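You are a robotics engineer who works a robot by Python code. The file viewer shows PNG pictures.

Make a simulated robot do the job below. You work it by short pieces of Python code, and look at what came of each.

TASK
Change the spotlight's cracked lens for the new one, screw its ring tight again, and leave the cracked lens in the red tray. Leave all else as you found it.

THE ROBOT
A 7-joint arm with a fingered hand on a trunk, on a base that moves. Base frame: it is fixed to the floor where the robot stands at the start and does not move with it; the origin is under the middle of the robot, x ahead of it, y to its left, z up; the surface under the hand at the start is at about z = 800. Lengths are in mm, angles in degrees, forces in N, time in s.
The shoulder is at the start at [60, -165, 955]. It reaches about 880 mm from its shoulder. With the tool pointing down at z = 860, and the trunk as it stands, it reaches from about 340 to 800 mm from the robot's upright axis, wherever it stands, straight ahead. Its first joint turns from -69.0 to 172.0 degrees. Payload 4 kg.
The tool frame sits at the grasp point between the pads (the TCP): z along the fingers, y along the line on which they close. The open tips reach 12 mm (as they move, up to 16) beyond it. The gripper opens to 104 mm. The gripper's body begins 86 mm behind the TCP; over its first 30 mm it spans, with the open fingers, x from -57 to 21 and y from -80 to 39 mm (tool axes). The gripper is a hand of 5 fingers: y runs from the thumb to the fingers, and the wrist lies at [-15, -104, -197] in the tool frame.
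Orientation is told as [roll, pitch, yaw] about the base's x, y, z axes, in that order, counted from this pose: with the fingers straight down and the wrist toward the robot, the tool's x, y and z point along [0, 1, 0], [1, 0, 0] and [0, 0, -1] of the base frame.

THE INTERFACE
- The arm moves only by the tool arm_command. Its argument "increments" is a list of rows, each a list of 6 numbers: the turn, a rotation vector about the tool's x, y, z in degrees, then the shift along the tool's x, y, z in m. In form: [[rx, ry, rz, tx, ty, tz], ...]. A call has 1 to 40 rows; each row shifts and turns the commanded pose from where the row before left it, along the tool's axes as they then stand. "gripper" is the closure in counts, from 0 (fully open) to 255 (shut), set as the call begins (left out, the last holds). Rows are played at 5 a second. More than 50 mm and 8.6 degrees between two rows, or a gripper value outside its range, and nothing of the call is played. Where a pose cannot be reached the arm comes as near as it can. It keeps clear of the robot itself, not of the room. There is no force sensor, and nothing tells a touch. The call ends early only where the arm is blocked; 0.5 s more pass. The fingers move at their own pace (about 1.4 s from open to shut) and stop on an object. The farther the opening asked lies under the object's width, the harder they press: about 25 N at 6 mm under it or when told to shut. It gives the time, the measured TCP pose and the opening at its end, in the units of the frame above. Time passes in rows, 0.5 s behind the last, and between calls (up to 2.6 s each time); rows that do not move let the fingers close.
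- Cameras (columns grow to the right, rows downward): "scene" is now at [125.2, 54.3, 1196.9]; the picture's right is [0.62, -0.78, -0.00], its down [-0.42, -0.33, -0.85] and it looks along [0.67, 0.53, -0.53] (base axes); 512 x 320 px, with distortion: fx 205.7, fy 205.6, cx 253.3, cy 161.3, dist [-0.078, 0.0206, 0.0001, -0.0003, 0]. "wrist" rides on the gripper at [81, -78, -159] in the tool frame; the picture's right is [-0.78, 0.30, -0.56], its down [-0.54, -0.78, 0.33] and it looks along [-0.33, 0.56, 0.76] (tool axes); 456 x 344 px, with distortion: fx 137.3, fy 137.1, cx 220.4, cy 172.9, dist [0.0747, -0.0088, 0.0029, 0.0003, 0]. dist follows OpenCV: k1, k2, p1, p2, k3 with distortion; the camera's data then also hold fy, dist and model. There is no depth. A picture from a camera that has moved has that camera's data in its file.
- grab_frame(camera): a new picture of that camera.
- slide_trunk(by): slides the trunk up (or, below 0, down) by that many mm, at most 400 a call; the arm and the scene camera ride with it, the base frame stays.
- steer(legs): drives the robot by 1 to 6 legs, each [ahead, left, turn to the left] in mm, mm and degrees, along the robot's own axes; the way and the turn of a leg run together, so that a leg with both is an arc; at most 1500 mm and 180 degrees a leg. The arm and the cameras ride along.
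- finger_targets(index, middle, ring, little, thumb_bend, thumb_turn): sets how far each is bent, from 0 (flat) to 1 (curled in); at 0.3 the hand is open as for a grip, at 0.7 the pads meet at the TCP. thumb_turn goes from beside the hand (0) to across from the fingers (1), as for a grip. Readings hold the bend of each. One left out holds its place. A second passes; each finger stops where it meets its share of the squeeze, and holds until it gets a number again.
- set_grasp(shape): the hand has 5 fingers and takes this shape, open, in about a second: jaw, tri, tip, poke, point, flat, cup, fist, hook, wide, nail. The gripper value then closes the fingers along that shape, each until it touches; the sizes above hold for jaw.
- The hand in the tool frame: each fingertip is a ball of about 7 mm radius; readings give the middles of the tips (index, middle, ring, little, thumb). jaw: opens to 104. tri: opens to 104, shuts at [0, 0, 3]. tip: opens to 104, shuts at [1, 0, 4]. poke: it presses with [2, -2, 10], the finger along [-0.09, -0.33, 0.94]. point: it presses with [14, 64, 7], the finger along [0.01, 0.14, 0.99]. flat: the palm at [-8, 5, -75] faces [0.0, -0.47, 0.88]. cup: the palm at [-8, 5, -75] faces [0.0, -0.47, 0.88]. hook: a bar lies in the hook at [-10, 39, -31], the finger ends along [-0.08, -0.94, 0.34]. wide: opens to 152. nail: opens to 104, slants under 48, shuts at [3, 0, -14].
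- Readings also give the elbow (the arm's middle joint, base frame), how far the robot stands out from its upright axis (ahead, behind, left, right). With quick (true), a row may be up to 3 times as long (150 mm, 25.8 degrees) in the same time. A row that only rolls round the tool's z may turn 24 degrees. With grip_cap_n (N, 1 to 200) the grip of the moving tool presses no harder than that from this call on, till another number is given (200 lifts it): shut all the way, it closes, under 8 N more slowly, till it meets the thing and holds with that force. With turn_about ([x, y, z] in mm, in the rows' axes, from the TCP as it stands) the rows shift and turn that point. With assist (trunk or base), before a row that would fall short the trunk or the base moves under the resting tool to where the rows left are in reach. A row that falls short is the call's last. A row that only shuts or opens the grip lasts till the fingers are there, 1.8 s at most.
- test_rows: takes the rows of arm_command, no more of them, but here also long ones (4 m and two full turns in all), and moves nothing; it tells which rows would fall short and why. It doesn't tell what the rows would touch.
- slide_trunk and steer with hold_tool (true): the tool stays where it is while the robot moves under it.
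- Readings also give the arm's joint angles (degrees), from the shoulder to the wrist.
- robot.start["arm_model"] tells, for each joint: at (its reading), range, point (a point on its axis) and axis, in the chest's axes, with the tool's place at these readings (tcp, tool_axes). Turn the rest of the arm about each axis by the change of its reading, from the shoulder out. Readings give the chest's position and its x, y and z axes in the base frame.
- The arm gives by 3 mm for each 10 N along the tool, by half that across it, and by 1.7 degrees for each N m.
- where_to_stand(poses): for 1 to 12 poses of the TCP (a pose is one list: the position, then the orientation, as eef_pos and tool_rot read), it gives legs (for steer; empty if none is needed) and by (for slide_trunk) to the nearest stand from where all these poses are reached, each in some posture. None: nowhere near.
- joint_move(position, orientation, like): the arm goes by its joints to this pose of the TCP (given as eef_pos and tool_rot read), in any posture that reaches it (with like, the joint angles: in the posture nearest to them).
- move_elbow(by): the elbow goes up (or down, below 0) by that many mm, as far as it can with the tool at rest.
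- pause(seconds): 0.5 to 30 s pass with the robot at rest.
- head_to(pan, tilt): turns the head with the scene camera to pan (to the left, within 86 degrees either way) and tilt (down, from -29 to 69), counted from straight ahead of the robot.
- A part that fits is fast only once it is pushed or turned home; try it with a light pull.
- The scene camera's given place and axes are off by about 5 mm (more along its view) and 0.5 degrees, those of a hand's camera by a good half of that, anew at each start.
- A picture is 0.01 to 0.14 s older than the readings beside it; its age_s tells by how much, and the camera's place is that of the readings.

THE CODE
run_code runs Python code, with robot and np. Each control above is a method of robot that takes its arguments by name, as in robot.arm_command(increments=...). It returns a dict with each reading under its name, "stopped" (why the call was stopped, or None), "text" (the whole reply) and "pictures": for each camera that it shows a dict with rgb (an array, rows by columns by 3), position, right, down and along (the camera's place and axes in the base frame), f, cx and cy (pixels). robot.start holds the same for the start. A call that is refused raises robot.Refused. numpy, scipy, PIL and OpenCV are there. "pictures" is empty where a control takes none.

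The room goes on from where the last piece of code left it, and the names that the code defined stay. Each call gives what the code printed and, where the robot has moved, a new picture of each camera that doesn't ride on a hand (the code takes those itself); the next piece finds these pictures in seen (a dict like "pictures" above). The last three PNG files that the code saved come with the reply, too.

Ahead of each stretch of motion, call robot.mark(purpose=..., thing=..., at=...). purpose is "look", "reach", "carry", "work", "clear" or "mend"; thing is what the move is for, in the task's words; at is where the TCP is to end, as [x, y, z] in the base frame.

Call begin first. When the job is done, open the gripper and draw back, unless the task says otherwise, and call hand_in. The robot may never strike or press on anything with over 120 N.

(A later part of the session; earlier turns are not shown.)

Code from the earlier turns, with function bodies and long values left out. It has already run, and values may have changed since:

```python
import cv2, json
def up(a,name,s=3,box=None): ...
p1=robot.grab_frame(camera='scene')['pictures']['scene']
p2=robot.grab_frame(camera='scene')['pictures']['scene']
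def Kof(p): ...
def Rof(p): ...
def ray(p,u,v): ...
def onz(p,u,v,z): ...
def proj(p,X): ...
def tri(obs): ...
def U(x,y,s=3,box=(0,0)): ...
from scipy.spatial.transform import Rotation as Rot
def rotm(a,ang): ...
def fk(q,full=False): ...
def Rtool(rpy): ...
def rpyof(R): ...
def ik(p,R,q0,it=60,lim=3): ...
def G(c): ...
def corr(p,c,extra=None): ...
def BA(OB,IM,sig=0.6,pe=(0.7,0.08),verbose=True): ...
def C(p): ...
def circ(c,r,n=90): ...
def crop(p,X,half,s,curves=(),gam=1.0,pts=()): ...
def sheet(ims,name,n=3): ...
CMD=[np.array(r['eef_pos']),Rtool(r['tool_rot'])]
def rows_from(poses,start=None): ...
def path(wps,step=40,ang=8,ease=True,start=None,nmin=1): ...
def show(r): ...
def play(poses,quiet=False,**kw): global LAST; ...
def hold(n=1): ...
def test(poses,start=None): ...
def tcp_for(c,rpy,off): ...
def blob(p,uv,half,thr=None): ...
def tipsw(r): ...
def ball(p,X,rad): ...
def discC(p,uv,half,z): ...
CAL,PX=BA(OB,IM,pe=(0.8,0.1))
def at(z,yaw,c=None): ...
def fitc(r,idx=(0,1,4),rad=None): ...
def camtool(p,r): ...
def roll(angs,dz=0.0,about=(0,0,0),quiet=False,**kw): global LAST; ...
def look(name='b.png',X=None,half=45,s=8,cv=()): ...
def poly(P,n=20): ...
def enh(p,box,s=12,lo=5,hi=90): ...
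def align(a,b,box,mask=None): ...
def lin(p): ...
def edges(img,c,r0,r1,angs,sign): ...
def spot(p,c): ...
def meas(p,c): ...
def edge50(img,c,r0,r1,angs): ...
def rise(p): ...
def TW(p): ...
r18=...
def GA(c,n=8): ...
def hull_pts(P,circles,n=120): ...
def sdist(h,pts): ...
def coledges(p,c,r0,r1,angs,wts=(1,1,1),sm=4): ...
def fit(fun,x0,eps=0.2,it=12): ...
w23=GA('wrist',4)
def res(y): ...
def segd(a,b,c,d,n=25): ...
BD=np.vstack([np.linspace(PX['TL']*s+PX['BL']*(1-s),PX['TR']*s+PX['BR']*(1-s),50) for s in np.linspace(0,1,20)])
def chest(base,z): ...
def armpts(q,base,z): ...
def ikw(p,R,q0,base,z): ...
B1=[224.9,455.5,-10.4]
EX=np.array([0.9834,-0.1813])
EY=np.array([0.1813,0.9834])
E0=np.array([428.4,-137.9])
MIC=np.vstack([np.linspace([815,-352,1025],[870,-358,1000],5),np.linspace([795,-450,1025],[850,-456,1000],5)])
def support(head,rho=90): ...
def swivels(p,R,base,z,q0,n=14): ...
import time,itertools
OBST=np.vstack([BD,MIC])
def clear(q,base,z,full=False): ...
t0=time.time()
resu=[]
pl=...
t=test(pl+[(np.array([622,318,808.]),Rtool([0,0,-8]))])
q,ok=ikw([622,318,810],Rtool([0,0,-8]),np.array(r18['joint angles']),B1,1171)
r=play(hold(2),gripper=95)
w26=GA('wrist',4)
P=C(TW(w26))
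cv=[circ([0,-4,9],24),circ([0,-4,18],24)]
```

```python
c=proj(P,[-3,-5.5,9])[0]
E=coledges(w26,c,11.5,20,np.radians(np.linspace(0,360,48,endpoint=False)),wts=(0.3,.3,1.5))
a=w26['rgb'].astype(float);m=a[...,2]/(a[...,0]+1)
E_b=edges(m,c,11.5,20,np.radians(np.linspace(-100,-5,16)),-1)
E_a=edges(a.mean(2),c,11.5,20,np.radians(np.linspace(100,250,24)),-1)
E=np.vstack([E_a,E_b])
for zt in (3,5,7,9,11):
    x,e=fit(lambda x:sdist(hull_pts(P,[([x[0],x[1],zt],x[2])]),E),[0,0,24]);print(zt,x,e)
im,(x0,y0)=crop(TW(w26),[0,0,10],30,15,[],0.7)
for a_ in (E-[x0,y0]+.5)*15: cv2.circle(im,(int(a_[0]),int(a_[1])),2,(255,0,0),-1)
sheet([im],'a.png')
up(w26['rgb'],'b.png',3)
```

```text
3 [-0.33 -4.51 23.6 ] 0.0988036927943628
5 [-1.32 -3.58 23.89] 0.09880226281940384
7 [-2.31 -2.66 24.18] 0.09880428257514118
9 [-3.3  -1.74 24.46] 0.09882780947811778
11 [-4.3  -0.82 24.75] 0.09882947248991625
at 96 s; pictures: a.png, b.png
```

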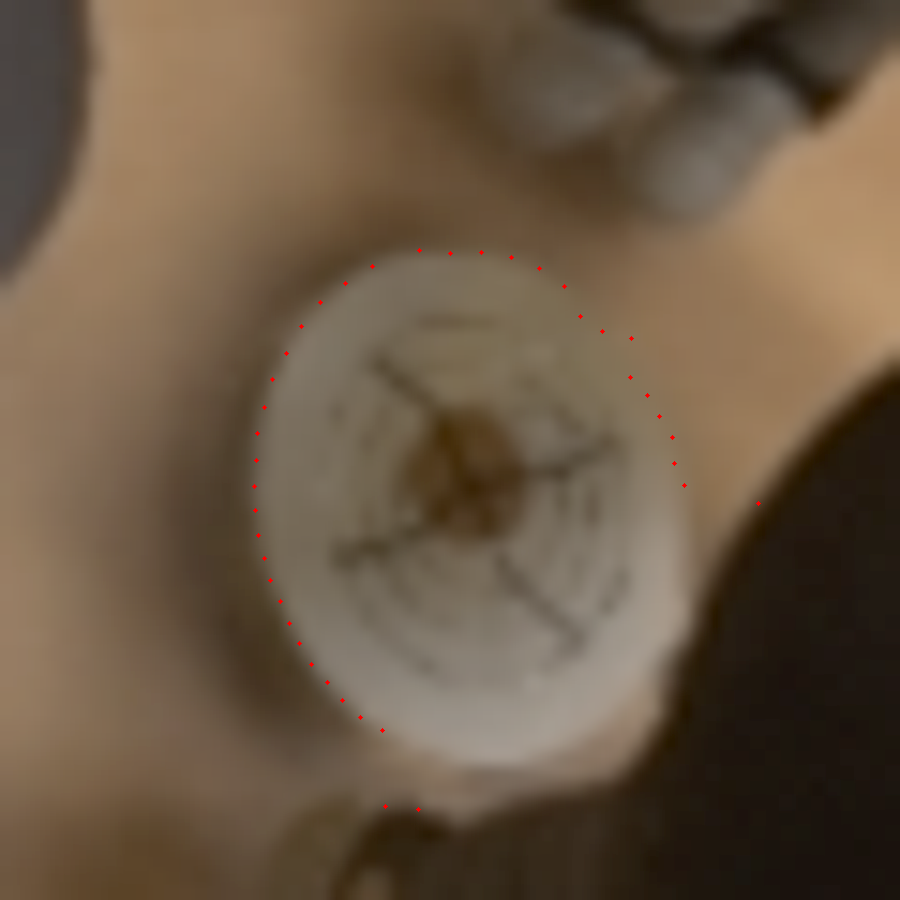

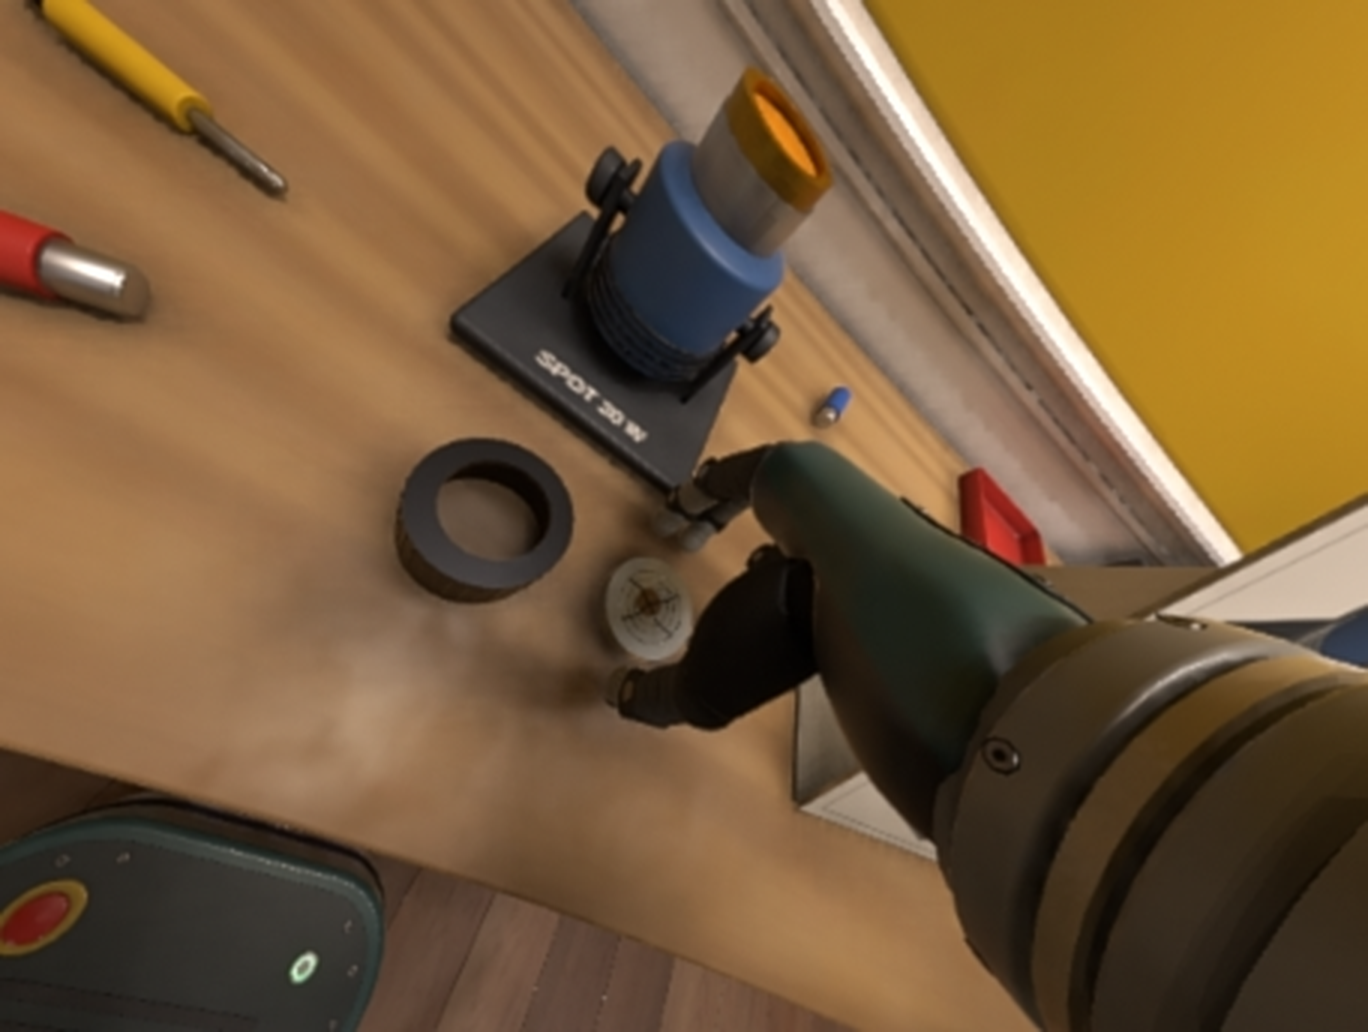

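```python
Rl=CMD[1]@Rot.from_rotvec([-1,0,0],degrees=True).as_matrix()
c1=CMD[0]+CMD[1]@[-2.5,-2.4,0]
r=play([(np.array([c1[0],c1[1],z]),Rl) for z in (816.5,813.5,811.5,810)])
w27=GA('wrist',4);r27=r;print(tipsw(r)[[0,1,4]])
def lensfit(p,guess,zs,r0=11.5,r1=21):
    P=C(TW(p));c=proj(P,guess)[0];a=p['rgb'].astype(float);m=a[...,2]/(a[...,0]+1)
    E=np.vstack([edges(a.mean(2),c,r0,r1,np.radians(np.linspace(120,250,24)),-1),edges(m,c,r0,r1,np.radians(np.linspace(-100,-10,16)),-1)])
    for zt in zs:
        x,e=fit(lambda x:sdist(hull_pts(P,[([x[0],x[1],zt],x[2])]),E),[guess[0],guess[1],24]);print(zt,x,round(e,2))
    im,(x0,y0)=crop(TW(p),guess,30,15,[],0.7)
    for a_ in (E-[x0,y0]+.5)*15: cv2.circle(im,(int(a_[0]),int(a_[1])),2,(255,0,0),-1)
    return im
sheet([lensfit(w27,[0,0,2],(-1,1,3))],'a.png')
```

```text
t 96.5 stop None pos [619.4, 315.8, 812.5] rot [0.3, -1.0, -8.0] gap 65.5 | cmd [619.28 315.86 810.  ] [ 0. -1. -8.]
   q [89.7, 37.7, -128.3, 131.6, -157.5, 73.6, -65.8] elbow [495.0, 37.8, 1163.3] tips [[9.4, 40.7, 3.2], [-7.9, 40.0, 3.3], [-25.2, -6.6, -56.2], [-36.7, -8.7, -62.2], [0.1, -40.9, 2.8]]
[[661.06 319.45 810.06]
 [657.97 302.42 809.86]
 [578.97 321.6  808.99]]
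-1 [ 0.97  0.08 23.83] 0.13
1 [-0.03  1.08 24.13] 0.13
3 [-1.01  2.08 24.41] 0.14
at 97 s; pictures: scene, a.png
```

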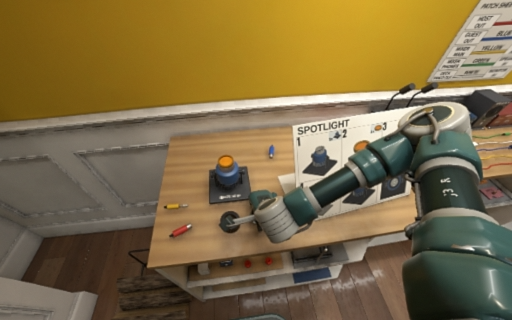

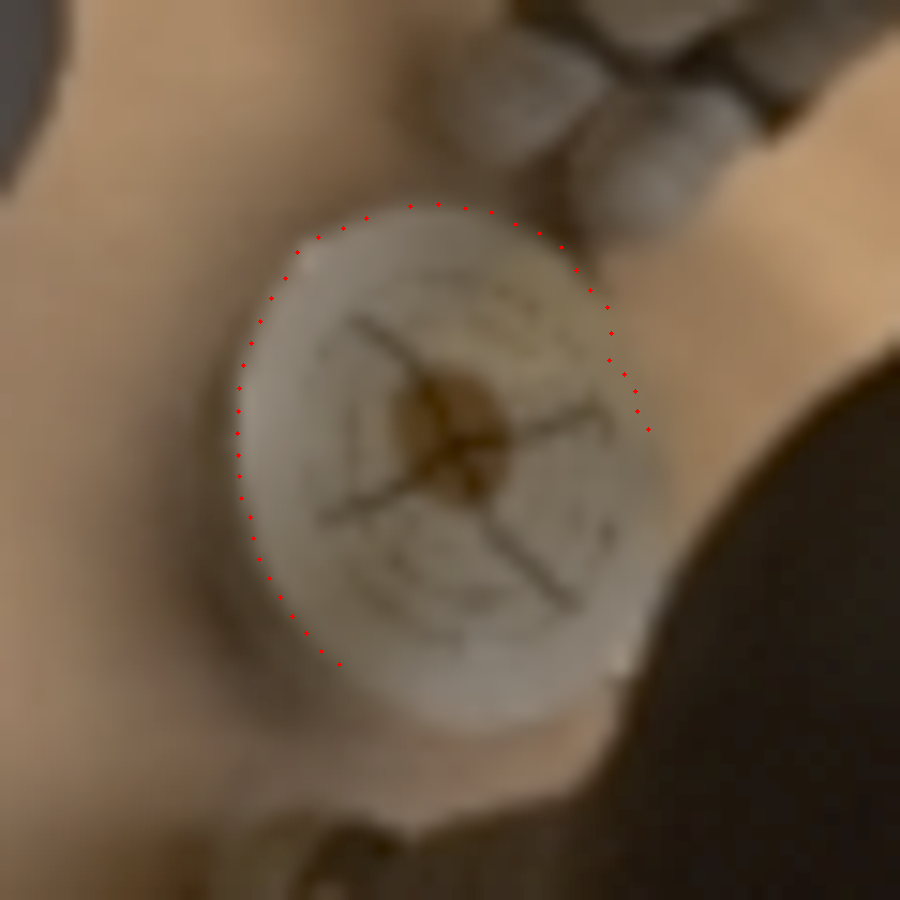

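```python
c1=CMD[0]+CMD[1]@[0,0.7,0];c1[2]=812.3
r=play([(c1,Rl)]*6,gripper=255,grip_cap_n=10)
w28=GA('wrist',4);r28=r;print(fitc(r))
sheet([lensfit(w28,[0,0,1],(-1,1,3))],'a.png')
```

```text
t 98.2 stop None pos [619.2, 315.8, 813.0] rot [0.2, -1.0, -8.0] gap 41.4 | cmd [619.97 315.76 812.3 ] [ 0. -1. -8.]
   q [89.8, 37.6, -128.2, 131.8, -157.4, 73.8, -65.8] elbow [495.0, 37.8, 1163.3] tips [[8.8, 27.8, 3.9], [-9.0, 25.7, 4.3], [-24.8, -6.4, -58.9], [-36.2, -7.5, -65.2], [-0.5, -30.6, 3.5]]
(array([618.47, 319.14,  29.58]), array([809.62, 809.12, 808.96]))
-1 [ 1.88 -0.74 23.81] 0.1
1 [ 0.89  0.25 24.11] 0.1
3 [-0.1   1.24 24.41] 0.1
at 98 s; pictures: scene, a.png
```

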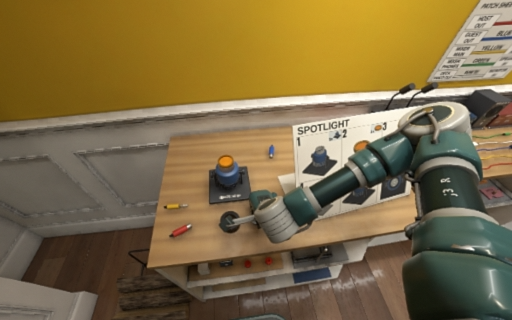

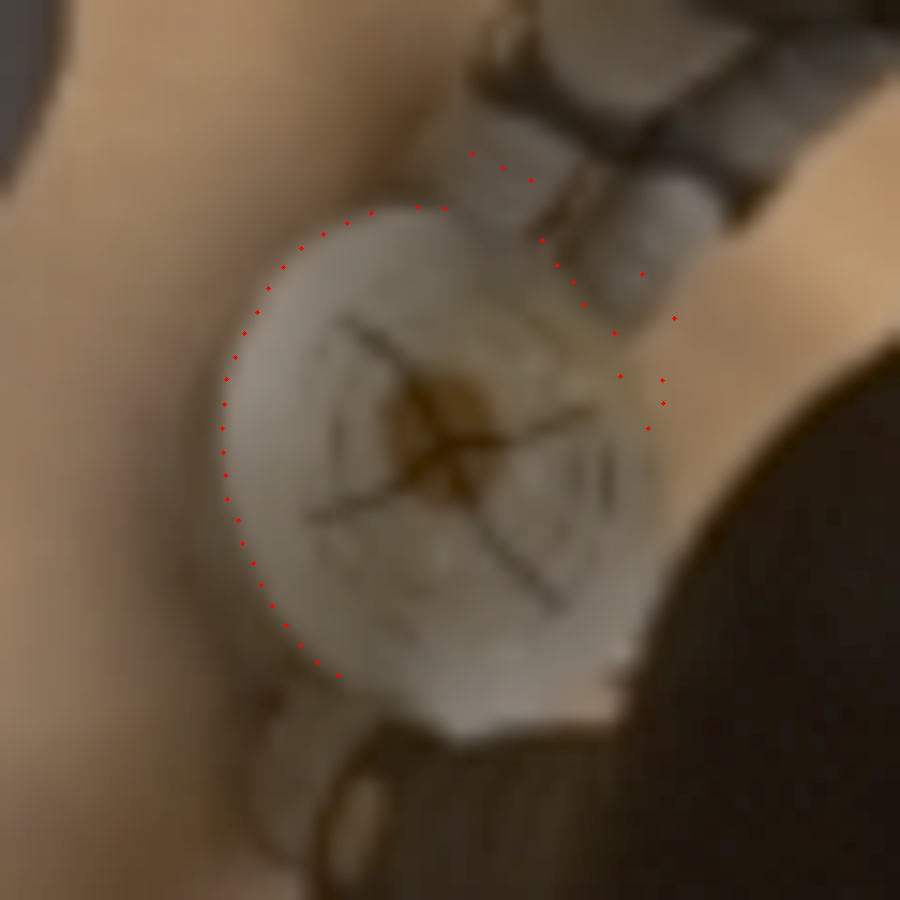

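```python
robot.mark(purpose="carry", thing="cracked lens", at=[855,-115,818])
c1=CMD[0].copy()
r=play([(c1+[0,0,dz],Rl) for dz in (2,6,12,20,30)])
w29=GA('wrist',4);r29=r;print(fitc(r))
sheet([crop(TW(w28),[0,0,5],30,15,[],0.7)[0],crop(TW(w29),[0,0,5],30,15,[],0.7)[0]],'a.png')
```

```text
t 99.6 stop None pos [619.8, 315.9, 842.0] rot [0.2, -1.2, -7.9] gap 40.2 | cmd [619.97 315.76 842.3 ] [ 0. -1. -8.]
   q [93.8, 39.0, -126.3, 134.7, -152.6, 74.6, -67.8] elbow [493.7, 32.6, 1185.3] tips [[8.8, 27.8, 3.9], [-9.0, 25.7, 4.3], [-25.0, -5.5, -64.7], [-37.8, -5.0, -71.1], [-0.5, -30.6, 3.5]]
(array([619.08, 319.23,  29.58]), array([838.71, 838.21, 837.86]))
at 100 s; pictures: scene, a.png
```

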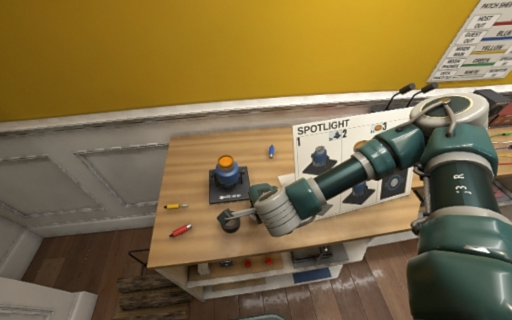

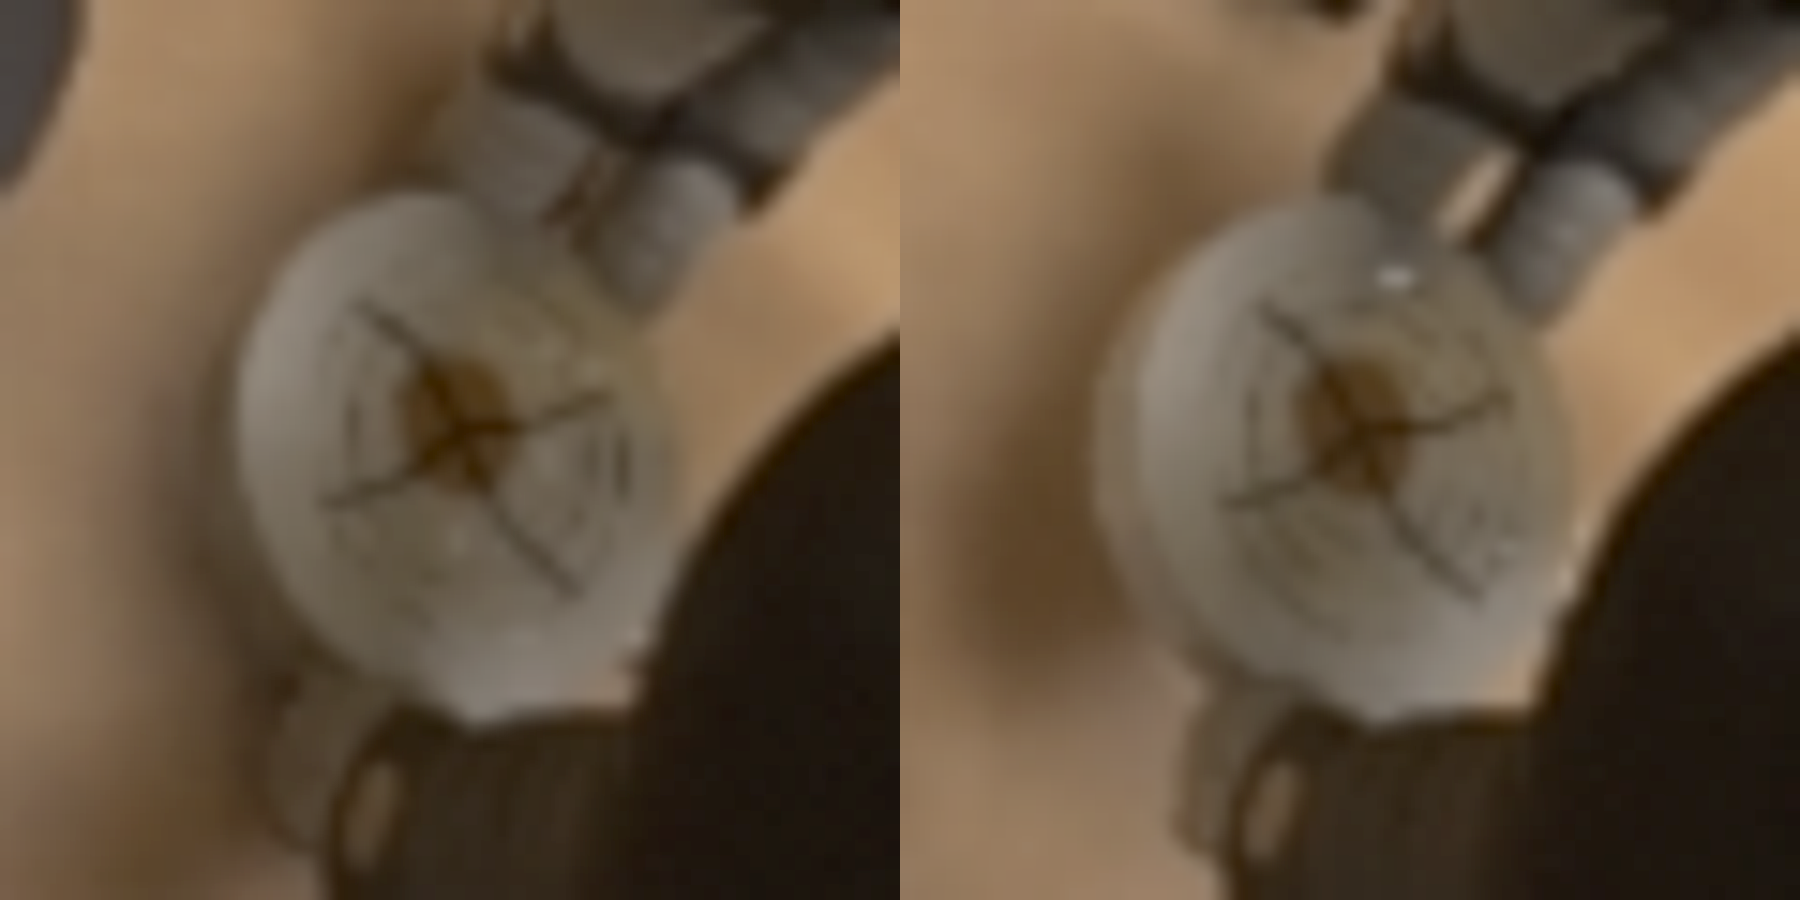

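```python
r=robot.slide_trunk(by=180);show(r)
def leg(cur,tg):
    h=np.radians(cur[2]);th=np.radians(tg[2]-cur[2]);d=np.array(tg[:2])-cur[:2];a=-(h+th/2)
    v=np.array([[np.cos(a),-np.sin(a)],[np.sin(a),np.cos(a)]])@d/(np.sinc(th/2/np.pi));return [float(v[0]),float(v[1]),float(tg[2]-cur[2])]
L=leg(np.array(r['robot x, y, heading']),[177,61,45]);print(L)
r=robot.steer(legs=[L]);print(r['text'])
CMD[0],CMD[1]=np.array(r['eef_pos']),Rtool(r['tool_rot'])
r=robot.head_to(pan=-62,tilt=50);r30=r
p30=G('scene');w30=G('wrist')
up(p30['rgb'],'a.png',3);up(w30['rgb'],'b.png',3)
```

```text
t 102.3 stop None pos [619.9, 315.5, 1021.9] rot [0.2, -0.9, -8.1] gap 40.2 | cmd [619.97 315.76 842.3 ] [ 0. -1. -8.]
   q [94.5, 38.5, -126.9, 134.7, -152.4, 74.4, -67.2] elbow [488.3, 36.4, 1366.8] tips [[8.8, 27.8, 3.9], [-9.0, 25.7, 4.3], [-25.0, -5.5, -64.7], [-37.8, -5.0, -71.1], [-0.5, -30.6, 3.5]]
[-169.6758085266746, -376.89026909390344, 55.4]
clock: 105.7
eef_pos: [513.9, 309.1, 1022.6]
tool_rot: [0.1, -1.0, 47.9]
finger_gap: 40.2
shape: tri
bend: [0.54, 0.56, 1.0, 1.0, 0.55, 1.0]
fingertips: [[8.8, 27.8, 3.9], [-9.0, 25.7, 4.3], [-25.0, -5.5, -64.7], [-37.8, -5.0, -71.1], [-0.5, -30.6, 3.5]]
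joint angles: [94.6, 38.5, -126.9, 134.8, -152.3, 74.4, -67.2]
elbow: [673.0, 45.5, 1366.8]
trunk travel left (down, up): [-852.0, 58.0]
robot x, y, heading: [183.0, 59.4, 45.6]
stands out: [475.0, 240.0, 240.0, 445.0]
chest position: [183.5, 58.8, 1357.5]
chest axes: [[0.6989, 0.7152, -0.0022], [-0.7152, 0.6989, 0.0025], [0.0033, -0.0002, 1.0]]
head pan, tilt: [-8.1, 48.0]
at 107 s; pictures: scene, a.png, b.png
```

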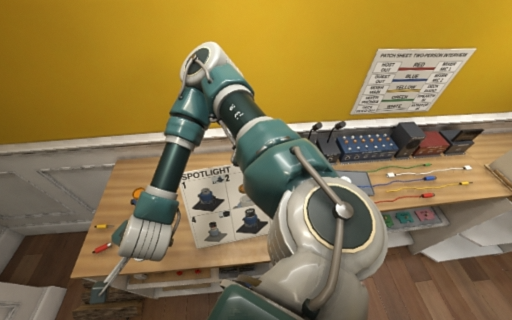

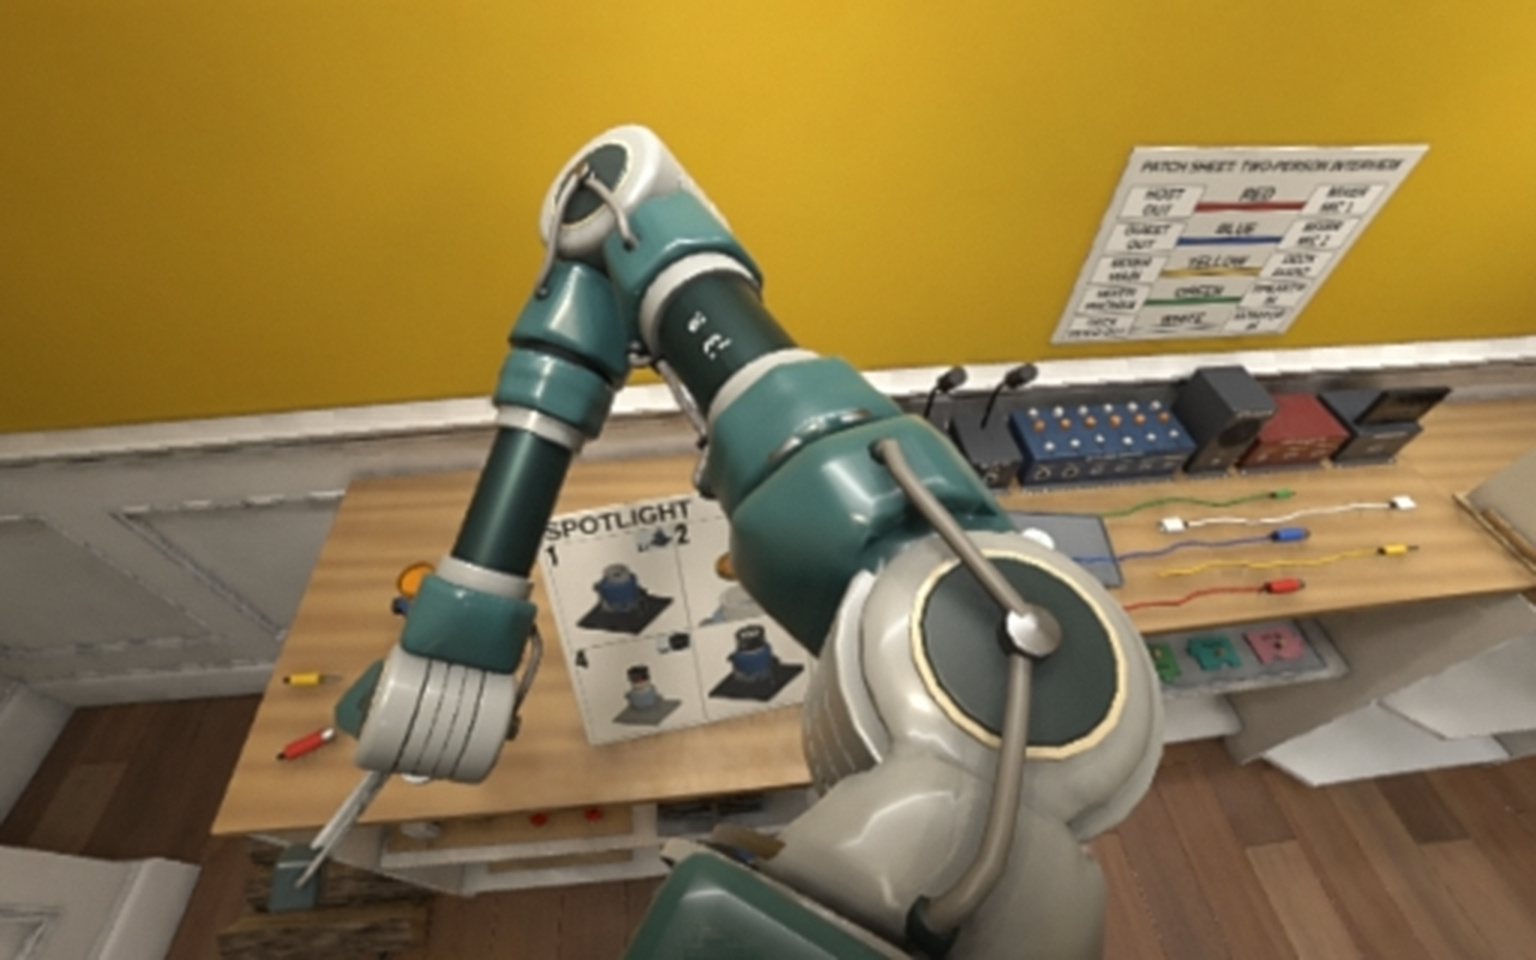

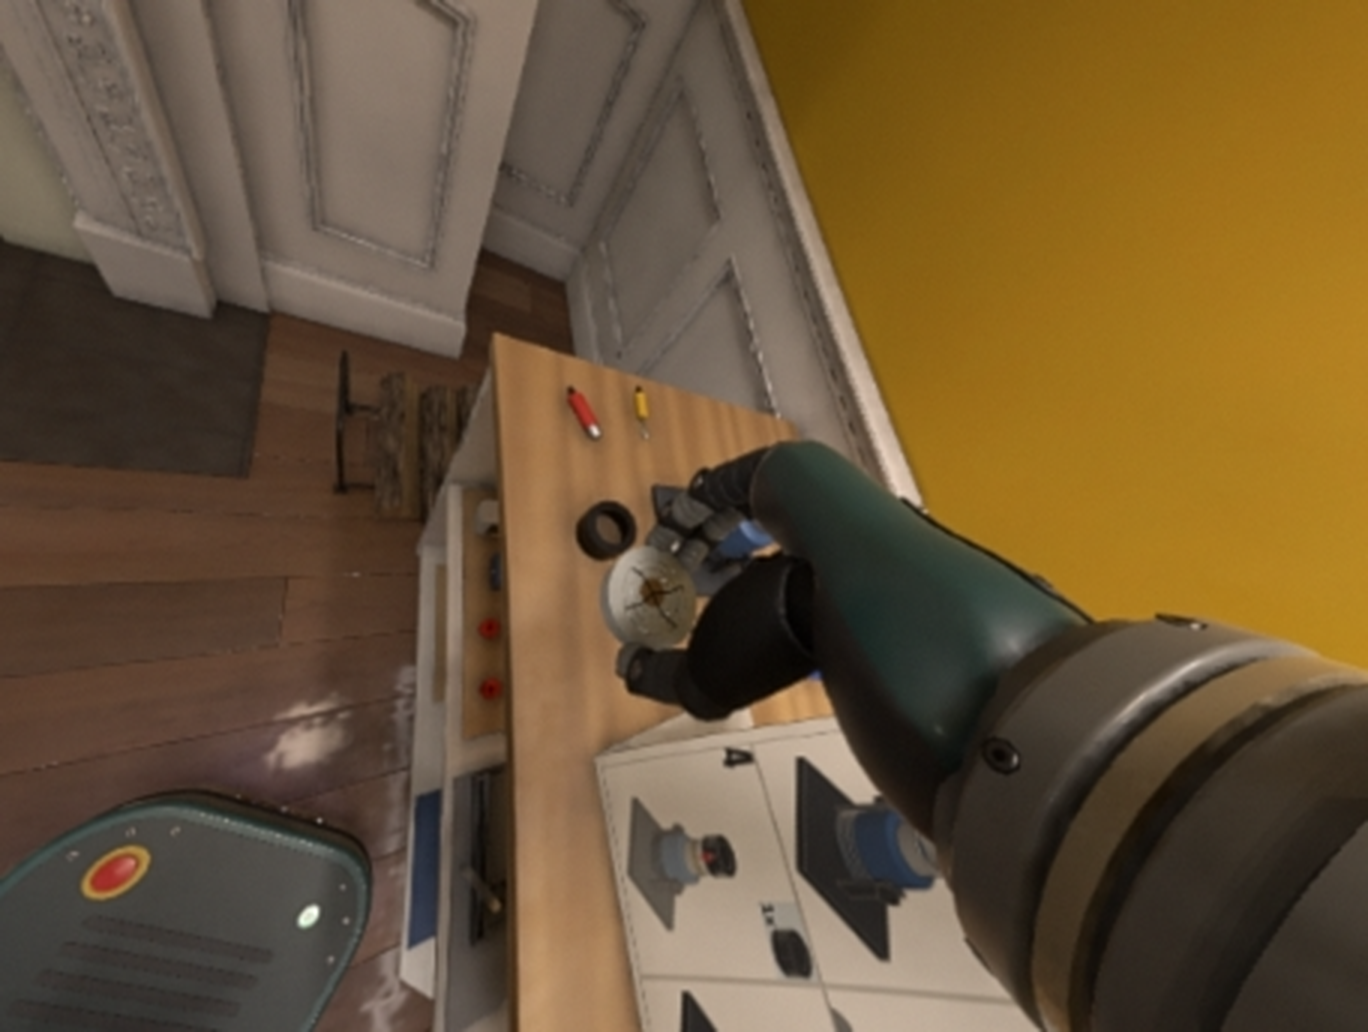

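```python
for n,a,b,c in [('sheetBL',(1063,311),(366,319),(1051,343)),('sheetTL',(1118,61),(288,57),(1135,147))]:
    X,e=tri([(C(p1),*U(*a)),(C(p2),*U(*b)),(C(p30),*U(*c))]);print(n,X,(X[:2]-E0)@EX,e)
print('TL check',proj(C(p30),PX['BL'])[0]*3+1,proj(C(p30),PX['tFL'])[0]*3+1,proj(C(w30),PX['BL'])[0]*3+1,proj(C(w30),PX['tFL'])[0]*3+1)
B2=list(r30['robot x, y, heading']);Z2=r30['chest position'][2]
def Rt(yaw,tilt=-1): return Rtool([0,0,yaw])@Rot.from_rotvec([tilt,0,0],degrees=True).as_matrix()
def simpath(poses,base,z,q):
    out=[]
    for p,R in poses:
        q,ok=ikw(p,R,q,base,z);tipd=np.linalg.norm(OBST-(p+R@[0,0,5]),axis=1).min()-40
        out.append((p.round(),ok,q.round(),clear(q,base,z).round(),round(tipd)))
    return out
pl=path([([620,250,1105],Rt(18)),([735,100,1125],Rt(-25)),([838,-75,1075],Rt(-58,2)),([857,-113,980],Rt(-65,4))],step=40)
dn=path([([857,-115,822],Rt(-65,6))],start=pl[-1])
for x in simpath(pl+dn,B2,Z2,np.array(r30['joint angles'])): print(x)
t=test(pl+dn)
```

```text
sheetBL [ 914.8  -586.5   975.02] 559.6562707155359 [array([ 0.07, -0.06]), array([-0.16,  0.19]), array([ 0.14, -0.05])]
sheetTL [ 914.39 -585.01 1276.67] 558.9852863662703 [array([0.12, 0.4 ]), array([-0.39, -0.36]), array([ 0.06, -0.06])]
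TL check [590.96 746.2 ] [211.49 832.72] [594.37 754.71] [495.68 333.75]
(array([ 531.,  303., 1039.]), True, array([  97.,   41., -126.,  135., -149.,   76.,  -67.]), array([245., 242., 226., 241., 160., 227., 139.]), 130)
(array([ 561.,  288., 1067.]), True, array([ 101.,   46., -124.,  137., -142.,   78.,  -66.]), array([239., 236., 240., 243., 147., 223., 115.]), 112)
(array([ 590.,  272., 1090.]), True, array([ 105.,   50., -123.,  137., -137.,   81.,  -66.]), array([235., 232., 249., 245., 137., 221.,  90.]), 92)
(array([ 617.,  253., 1104.]), True, array([ 107.,   54., -123.,  136., -133.,   84.,  -65.]), array([233., 230., 250., 243., 128., 217.,  67.]), 68)
(array([ 641.,  231., 1111.]), True, array([ 109.,   58., -123.,  135., -130.,   87.,  -63.]), array([232., 229., 247., 237., 119., 210.,  49.]), 43)
(array([ 663.,  205., 1116.]), True, array([ 110.,   62., -123.,  134., -128.,   89.,  -62.]), array([233., 230., 241., 231., 113., 204.,  45.]), 22)
(array([ 685.,  176., 1120.]), True, array([ 112.,   67., -124.,  133., -127.,   92.,  -61.]), array([235., 232., 235., 225., 111., 198.,  51.]), 12)
(array([ 706.,  145., 1123.]), True, array([ 113.,   71., -124.,  132., -126.,   95.,  -60.]), array([240., 237., 228., 218., 109., 193.,  61.]), 11)
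(array([ 726.,  113., 1125.]), True, array([ 114.,   76., -125.,  130., -125.,   97.,  -59.]), array([246., 243., 221., 211., 110., 188.,  72.]), 19)
(array([ 747.,   81., 1124.]), True, array([ 115.,   81., -125.,  127., -125.,   99.,  -60.]), array([253., 250., 214., 204., 111., 183.,  84.]), 31)
(array([ 770.,   44., 1119.]), True, array([ 116.,   86., -125.,  123., -126.,   99.,  -62.]), array([245., 242., 206., 196., 112., 178.,  96.]), 48)
(array([ 793.,    6., 1111.]), True, array([ 116.,   90., -125.,  118., -127.,   98.,  -64.]), array([238., 235., 197., 187., 114., 172., 109.]), 66)
(array([ 814.,  -31., 1099.]), True, array([ 116.,   93., -126.,  113., -128.,   97.,  -65.]), array([234., 231., 189., 179., 117., 148., 104.]), 85)
(array([ 831.,  -61., 1084.]), True, array([ 115.,   94., -127.,  107., -127.,   95.,  -64.]), array([233., 230., 180., 170., 118., 112.,  85.]), 101)
(array([ 842.,  -83., 1066.]), True, array([ 114.,   94., -128.,  102., -126.,   92.,  -62.]), array([233., 230., 158., 148., 102.,  86.,  73.]), 113)
(array([ 851., -100., 1032.]), True, array([ 111.,   92., -132.,   97., -124.,   85.,  -60.]), array([233., 230., 142., 132.,  89.,  69.,  63.]), 128)
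(array([ 855., -109.,  998.]), True, array([ 108.,   89., -136.,   93., -122.,   79.,  -56.]), array([233., 230., 129., 119.,  82.,  58.,  57.]), 144)
(array([ 857., -113.,  980.]), True, array([ 106.,   87., -138.,   90., -120.,   75.,  -54.]), array([232., 229., 118., 108.,  80.,  53.,  56.]), 153)
(array([ 857., -113.,  957.]), True, array([ 103.,   84., -140.,   88., -119.,   70.,  -51.]), array([232., 229., 103.,  93.,  79.,  52.,  55.]), 165)
(array([ 857., -114.,  914.]), True, array([  96.,   78., -144.,   83., -115.,   60.,  -47.]), array([225., 222.,  79.,  71.,  78.,  51.,  55.]), 186)
(array([ 857., -114.,  871.]), True, array([  87.,   72., -144.,   77., -111.,   52.,  -44.]), array([209., 206.,  61.,  62.,  69.,  50.,  55.]), 207)
(array([ 857., -115.,  839.]), True, array([  80.,   67., -144.,   71., -108.,   47.,  -43.]), array([190., 187.,  49.,  64.,  71.,  49.,  54.]), 223)
(array([ 857., -115.,  822.]), True, array([  76.,   65., -143.,   68., -106.,   44.,  -43.]), array([178., 175.,  43.,  68.,  75.,  49.,  54.]), 231)
every row is in reach
fingertips at the last pose, as now bent (base frame): [[876.0, -134.0, 814.0], [860.0, -141.0, 814.0], [835.0, -126.0, 886.0], [824.0, -132.0, 892.0], [844.0, -87.0, 821.0]]
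at 107 s; pictures: scene
```

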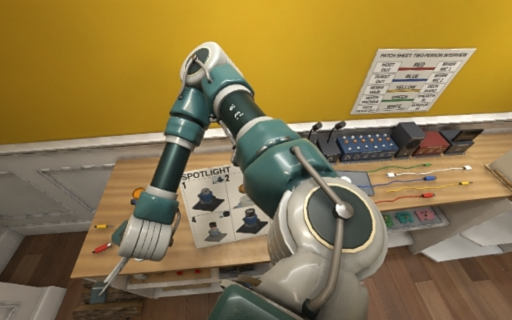

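```python
r=play(pl);r31=r
q=np.array(r['joint angles']);Z2=r['chest position'][2];print(Z2,clear(q,B2,Z2))
for x in simpath(path([([857,-115,820],Rt(-65,5))]),B2,Z2,q): print(x)
p31=G('scene');w31=G('wrist')
TRIM=np.array([[935,-72,821],[906,-197,821],[783,-165,821],[812.5,-38,821]])
up(w31['rgb'],'b.png',3)
sheet([crop(w31,[857,-115,815],60,7,[poly(TRIM),circ([857,-115,806],24)],0.8)[0]],'a.png')
```

```text
t 112.0 stop None pos [858.0, -112.1, 979.5] rot [0.0, 4.2, -65.0] gap 39.0 | cmd [ 857. -113.  980.] [  0.   4. -65.]
   q [94.1, 87.5, -124.7, 90.4, -121.2, 76.0, -54.3] elbow [605.4, -229.2, 1349.8] tips [[8.8, 27.8, 3.9], [-10.0, 25.3, 3.8], [-24.9, -3.9, -65.1], [-37.8, -5.0, -71.1], [-0.5, -30.6, 3.5]]
1357.7 [229.84 226.84 121.7  111.7   77.94  51.39  53.45]
(array([ 857., -113.,  956.]), True, array([  91.,   85., -127.,   88., -120.,   71.,  -52.]), array([226., 223., 102.,  92.,  80.,  52.,  55.]), 165)
(array([ 857., -114.,  913.]), True, array([  86.,   80., -131.,   83., -118.,   63.,  -48.]), array([216., 213.,  77.,  70.,  77.,  52.,  55.]), 186)
(array([ 857., -114.,  870.]), True, array([  79.,   74., -133.,   77., -115.,   56.,  -45.]), array([198., 195.,  58.,  60.,  67.,  51.,  55.]), 208)
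(array([ 857., -115.,  837.]), True, array([  73.,   69., -134.,   71., -112.,   50.,  -43.]), array([180., 177.,  45.,  63.,  70.,  51.,  55.]), 224)
(array([ 857., -115.,  820.]), True, array([  70.,   66., -134.,   68., -111.,   48.,  -43.]), array([168., 165.,  38.,  68.,  75.,  51.,  55.]), 232)
at 112 s; pictures: scene, b.png, a.png
```

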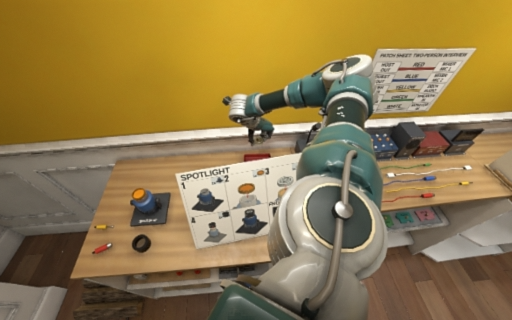

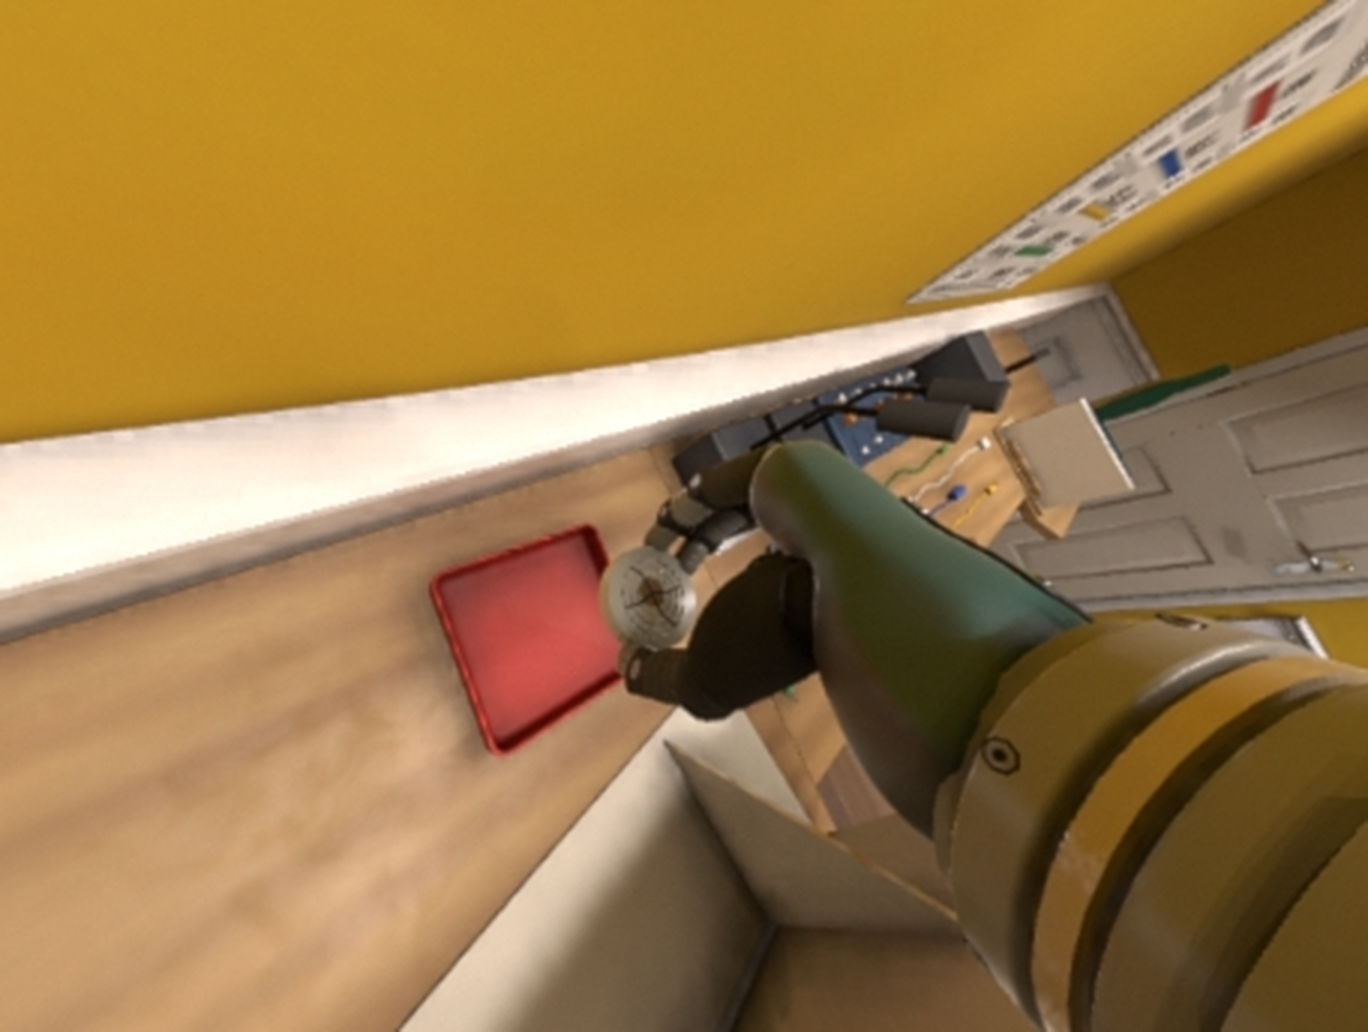

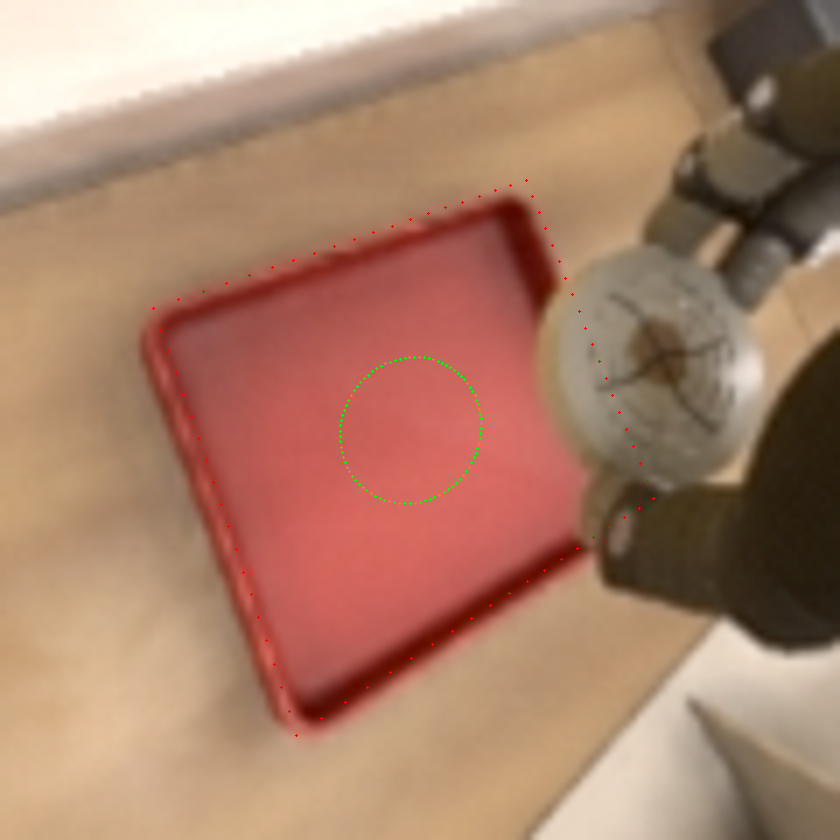

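```python
r=play(path([([858,-114,865],Rt(-65,3))],step=36))
q=np.array(r['joint angles']);Z2=r['chest position'][2];print(Z2,clear(q,B2,Z2))
sp=simpath(path([([858,-114,818],Rt(-65,3))],step=25),B2,Z2,q)
for x in sp: print(x)
if sp[-1][3].min()>22 and not r['stopped']:
    r=play([(np.array([858,-114,z]),Rt(-65,3)) for z in (848,833,824,819.5,817.5)])
    q=np.array(r['joint angles']);print(clear(q,B2,r['chest position'][2]))
p32=G('scene');w32=G('wrist');r32=r
up(w32['rgb'],'b.png',3);up(p32['rgb'],'a.png',8,(170,90,340,220))
```

```text
t 113.4 stop None pos [857.4, -111.1, 863.8] rot [0.1, 3.2, -65.0] gap 39.0 | cmd [ 858. -114.  865.] [  0.   3. -65.]
   q [73.1, 74.1, -124.0, 76.8, -118.9, 59.4, -44.0] elbow [639.5, -168.7, 1312.4] tips [[8.8, 27.8, 3.9], [-10.0, 25.3, 3.8], [-24.9, -3.9, -65.1], [-37.8, -5.0, -71.1], [-0.5, -30.6, 3.5]]
1354.0 [186.96 183.96  53.63  58.85  65.85  52.54  53.44]
(array([ 858., -114.,  842.]), True, array([  69.,   71., -125.,   72., -117.,   55.,  -43.]), array([173., 170.,  42.,  60.,  67.,  53.,  55.]), 223)
(array([ 858., -114.,  818.]), True, array([  66.,   67., -125.,   68., -115.,   52.,  -42.]), array([158., 155.,  32.,  67.,  74.,  53.,  55.]), 234)
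t 114.6 stop None pos [858.9, -112.0, 818.0] rot [0.1, 3.0, -65.0] gap 39.0 | cmd [ 858.  -114.   817.5] [ -0.   3. -65.]
   q [65.5, 67.4, -124.2, 68.2, -116.1, 52.9, -42.2] elbow [648.3, -136.8, 1284.7] tips [[8.8, 27.8, 3.9], [-10.0, 25.3, 3.8], [-24.9, -3.9, -65.1], [-37.8, -5.0, -71.1], [-0.5, -30.6, 3.5]]
[158.14 155.14  34.3   67.53  74.53  51.8   52.74]
at 115 s; pictures: scene, b.png, a.png
```

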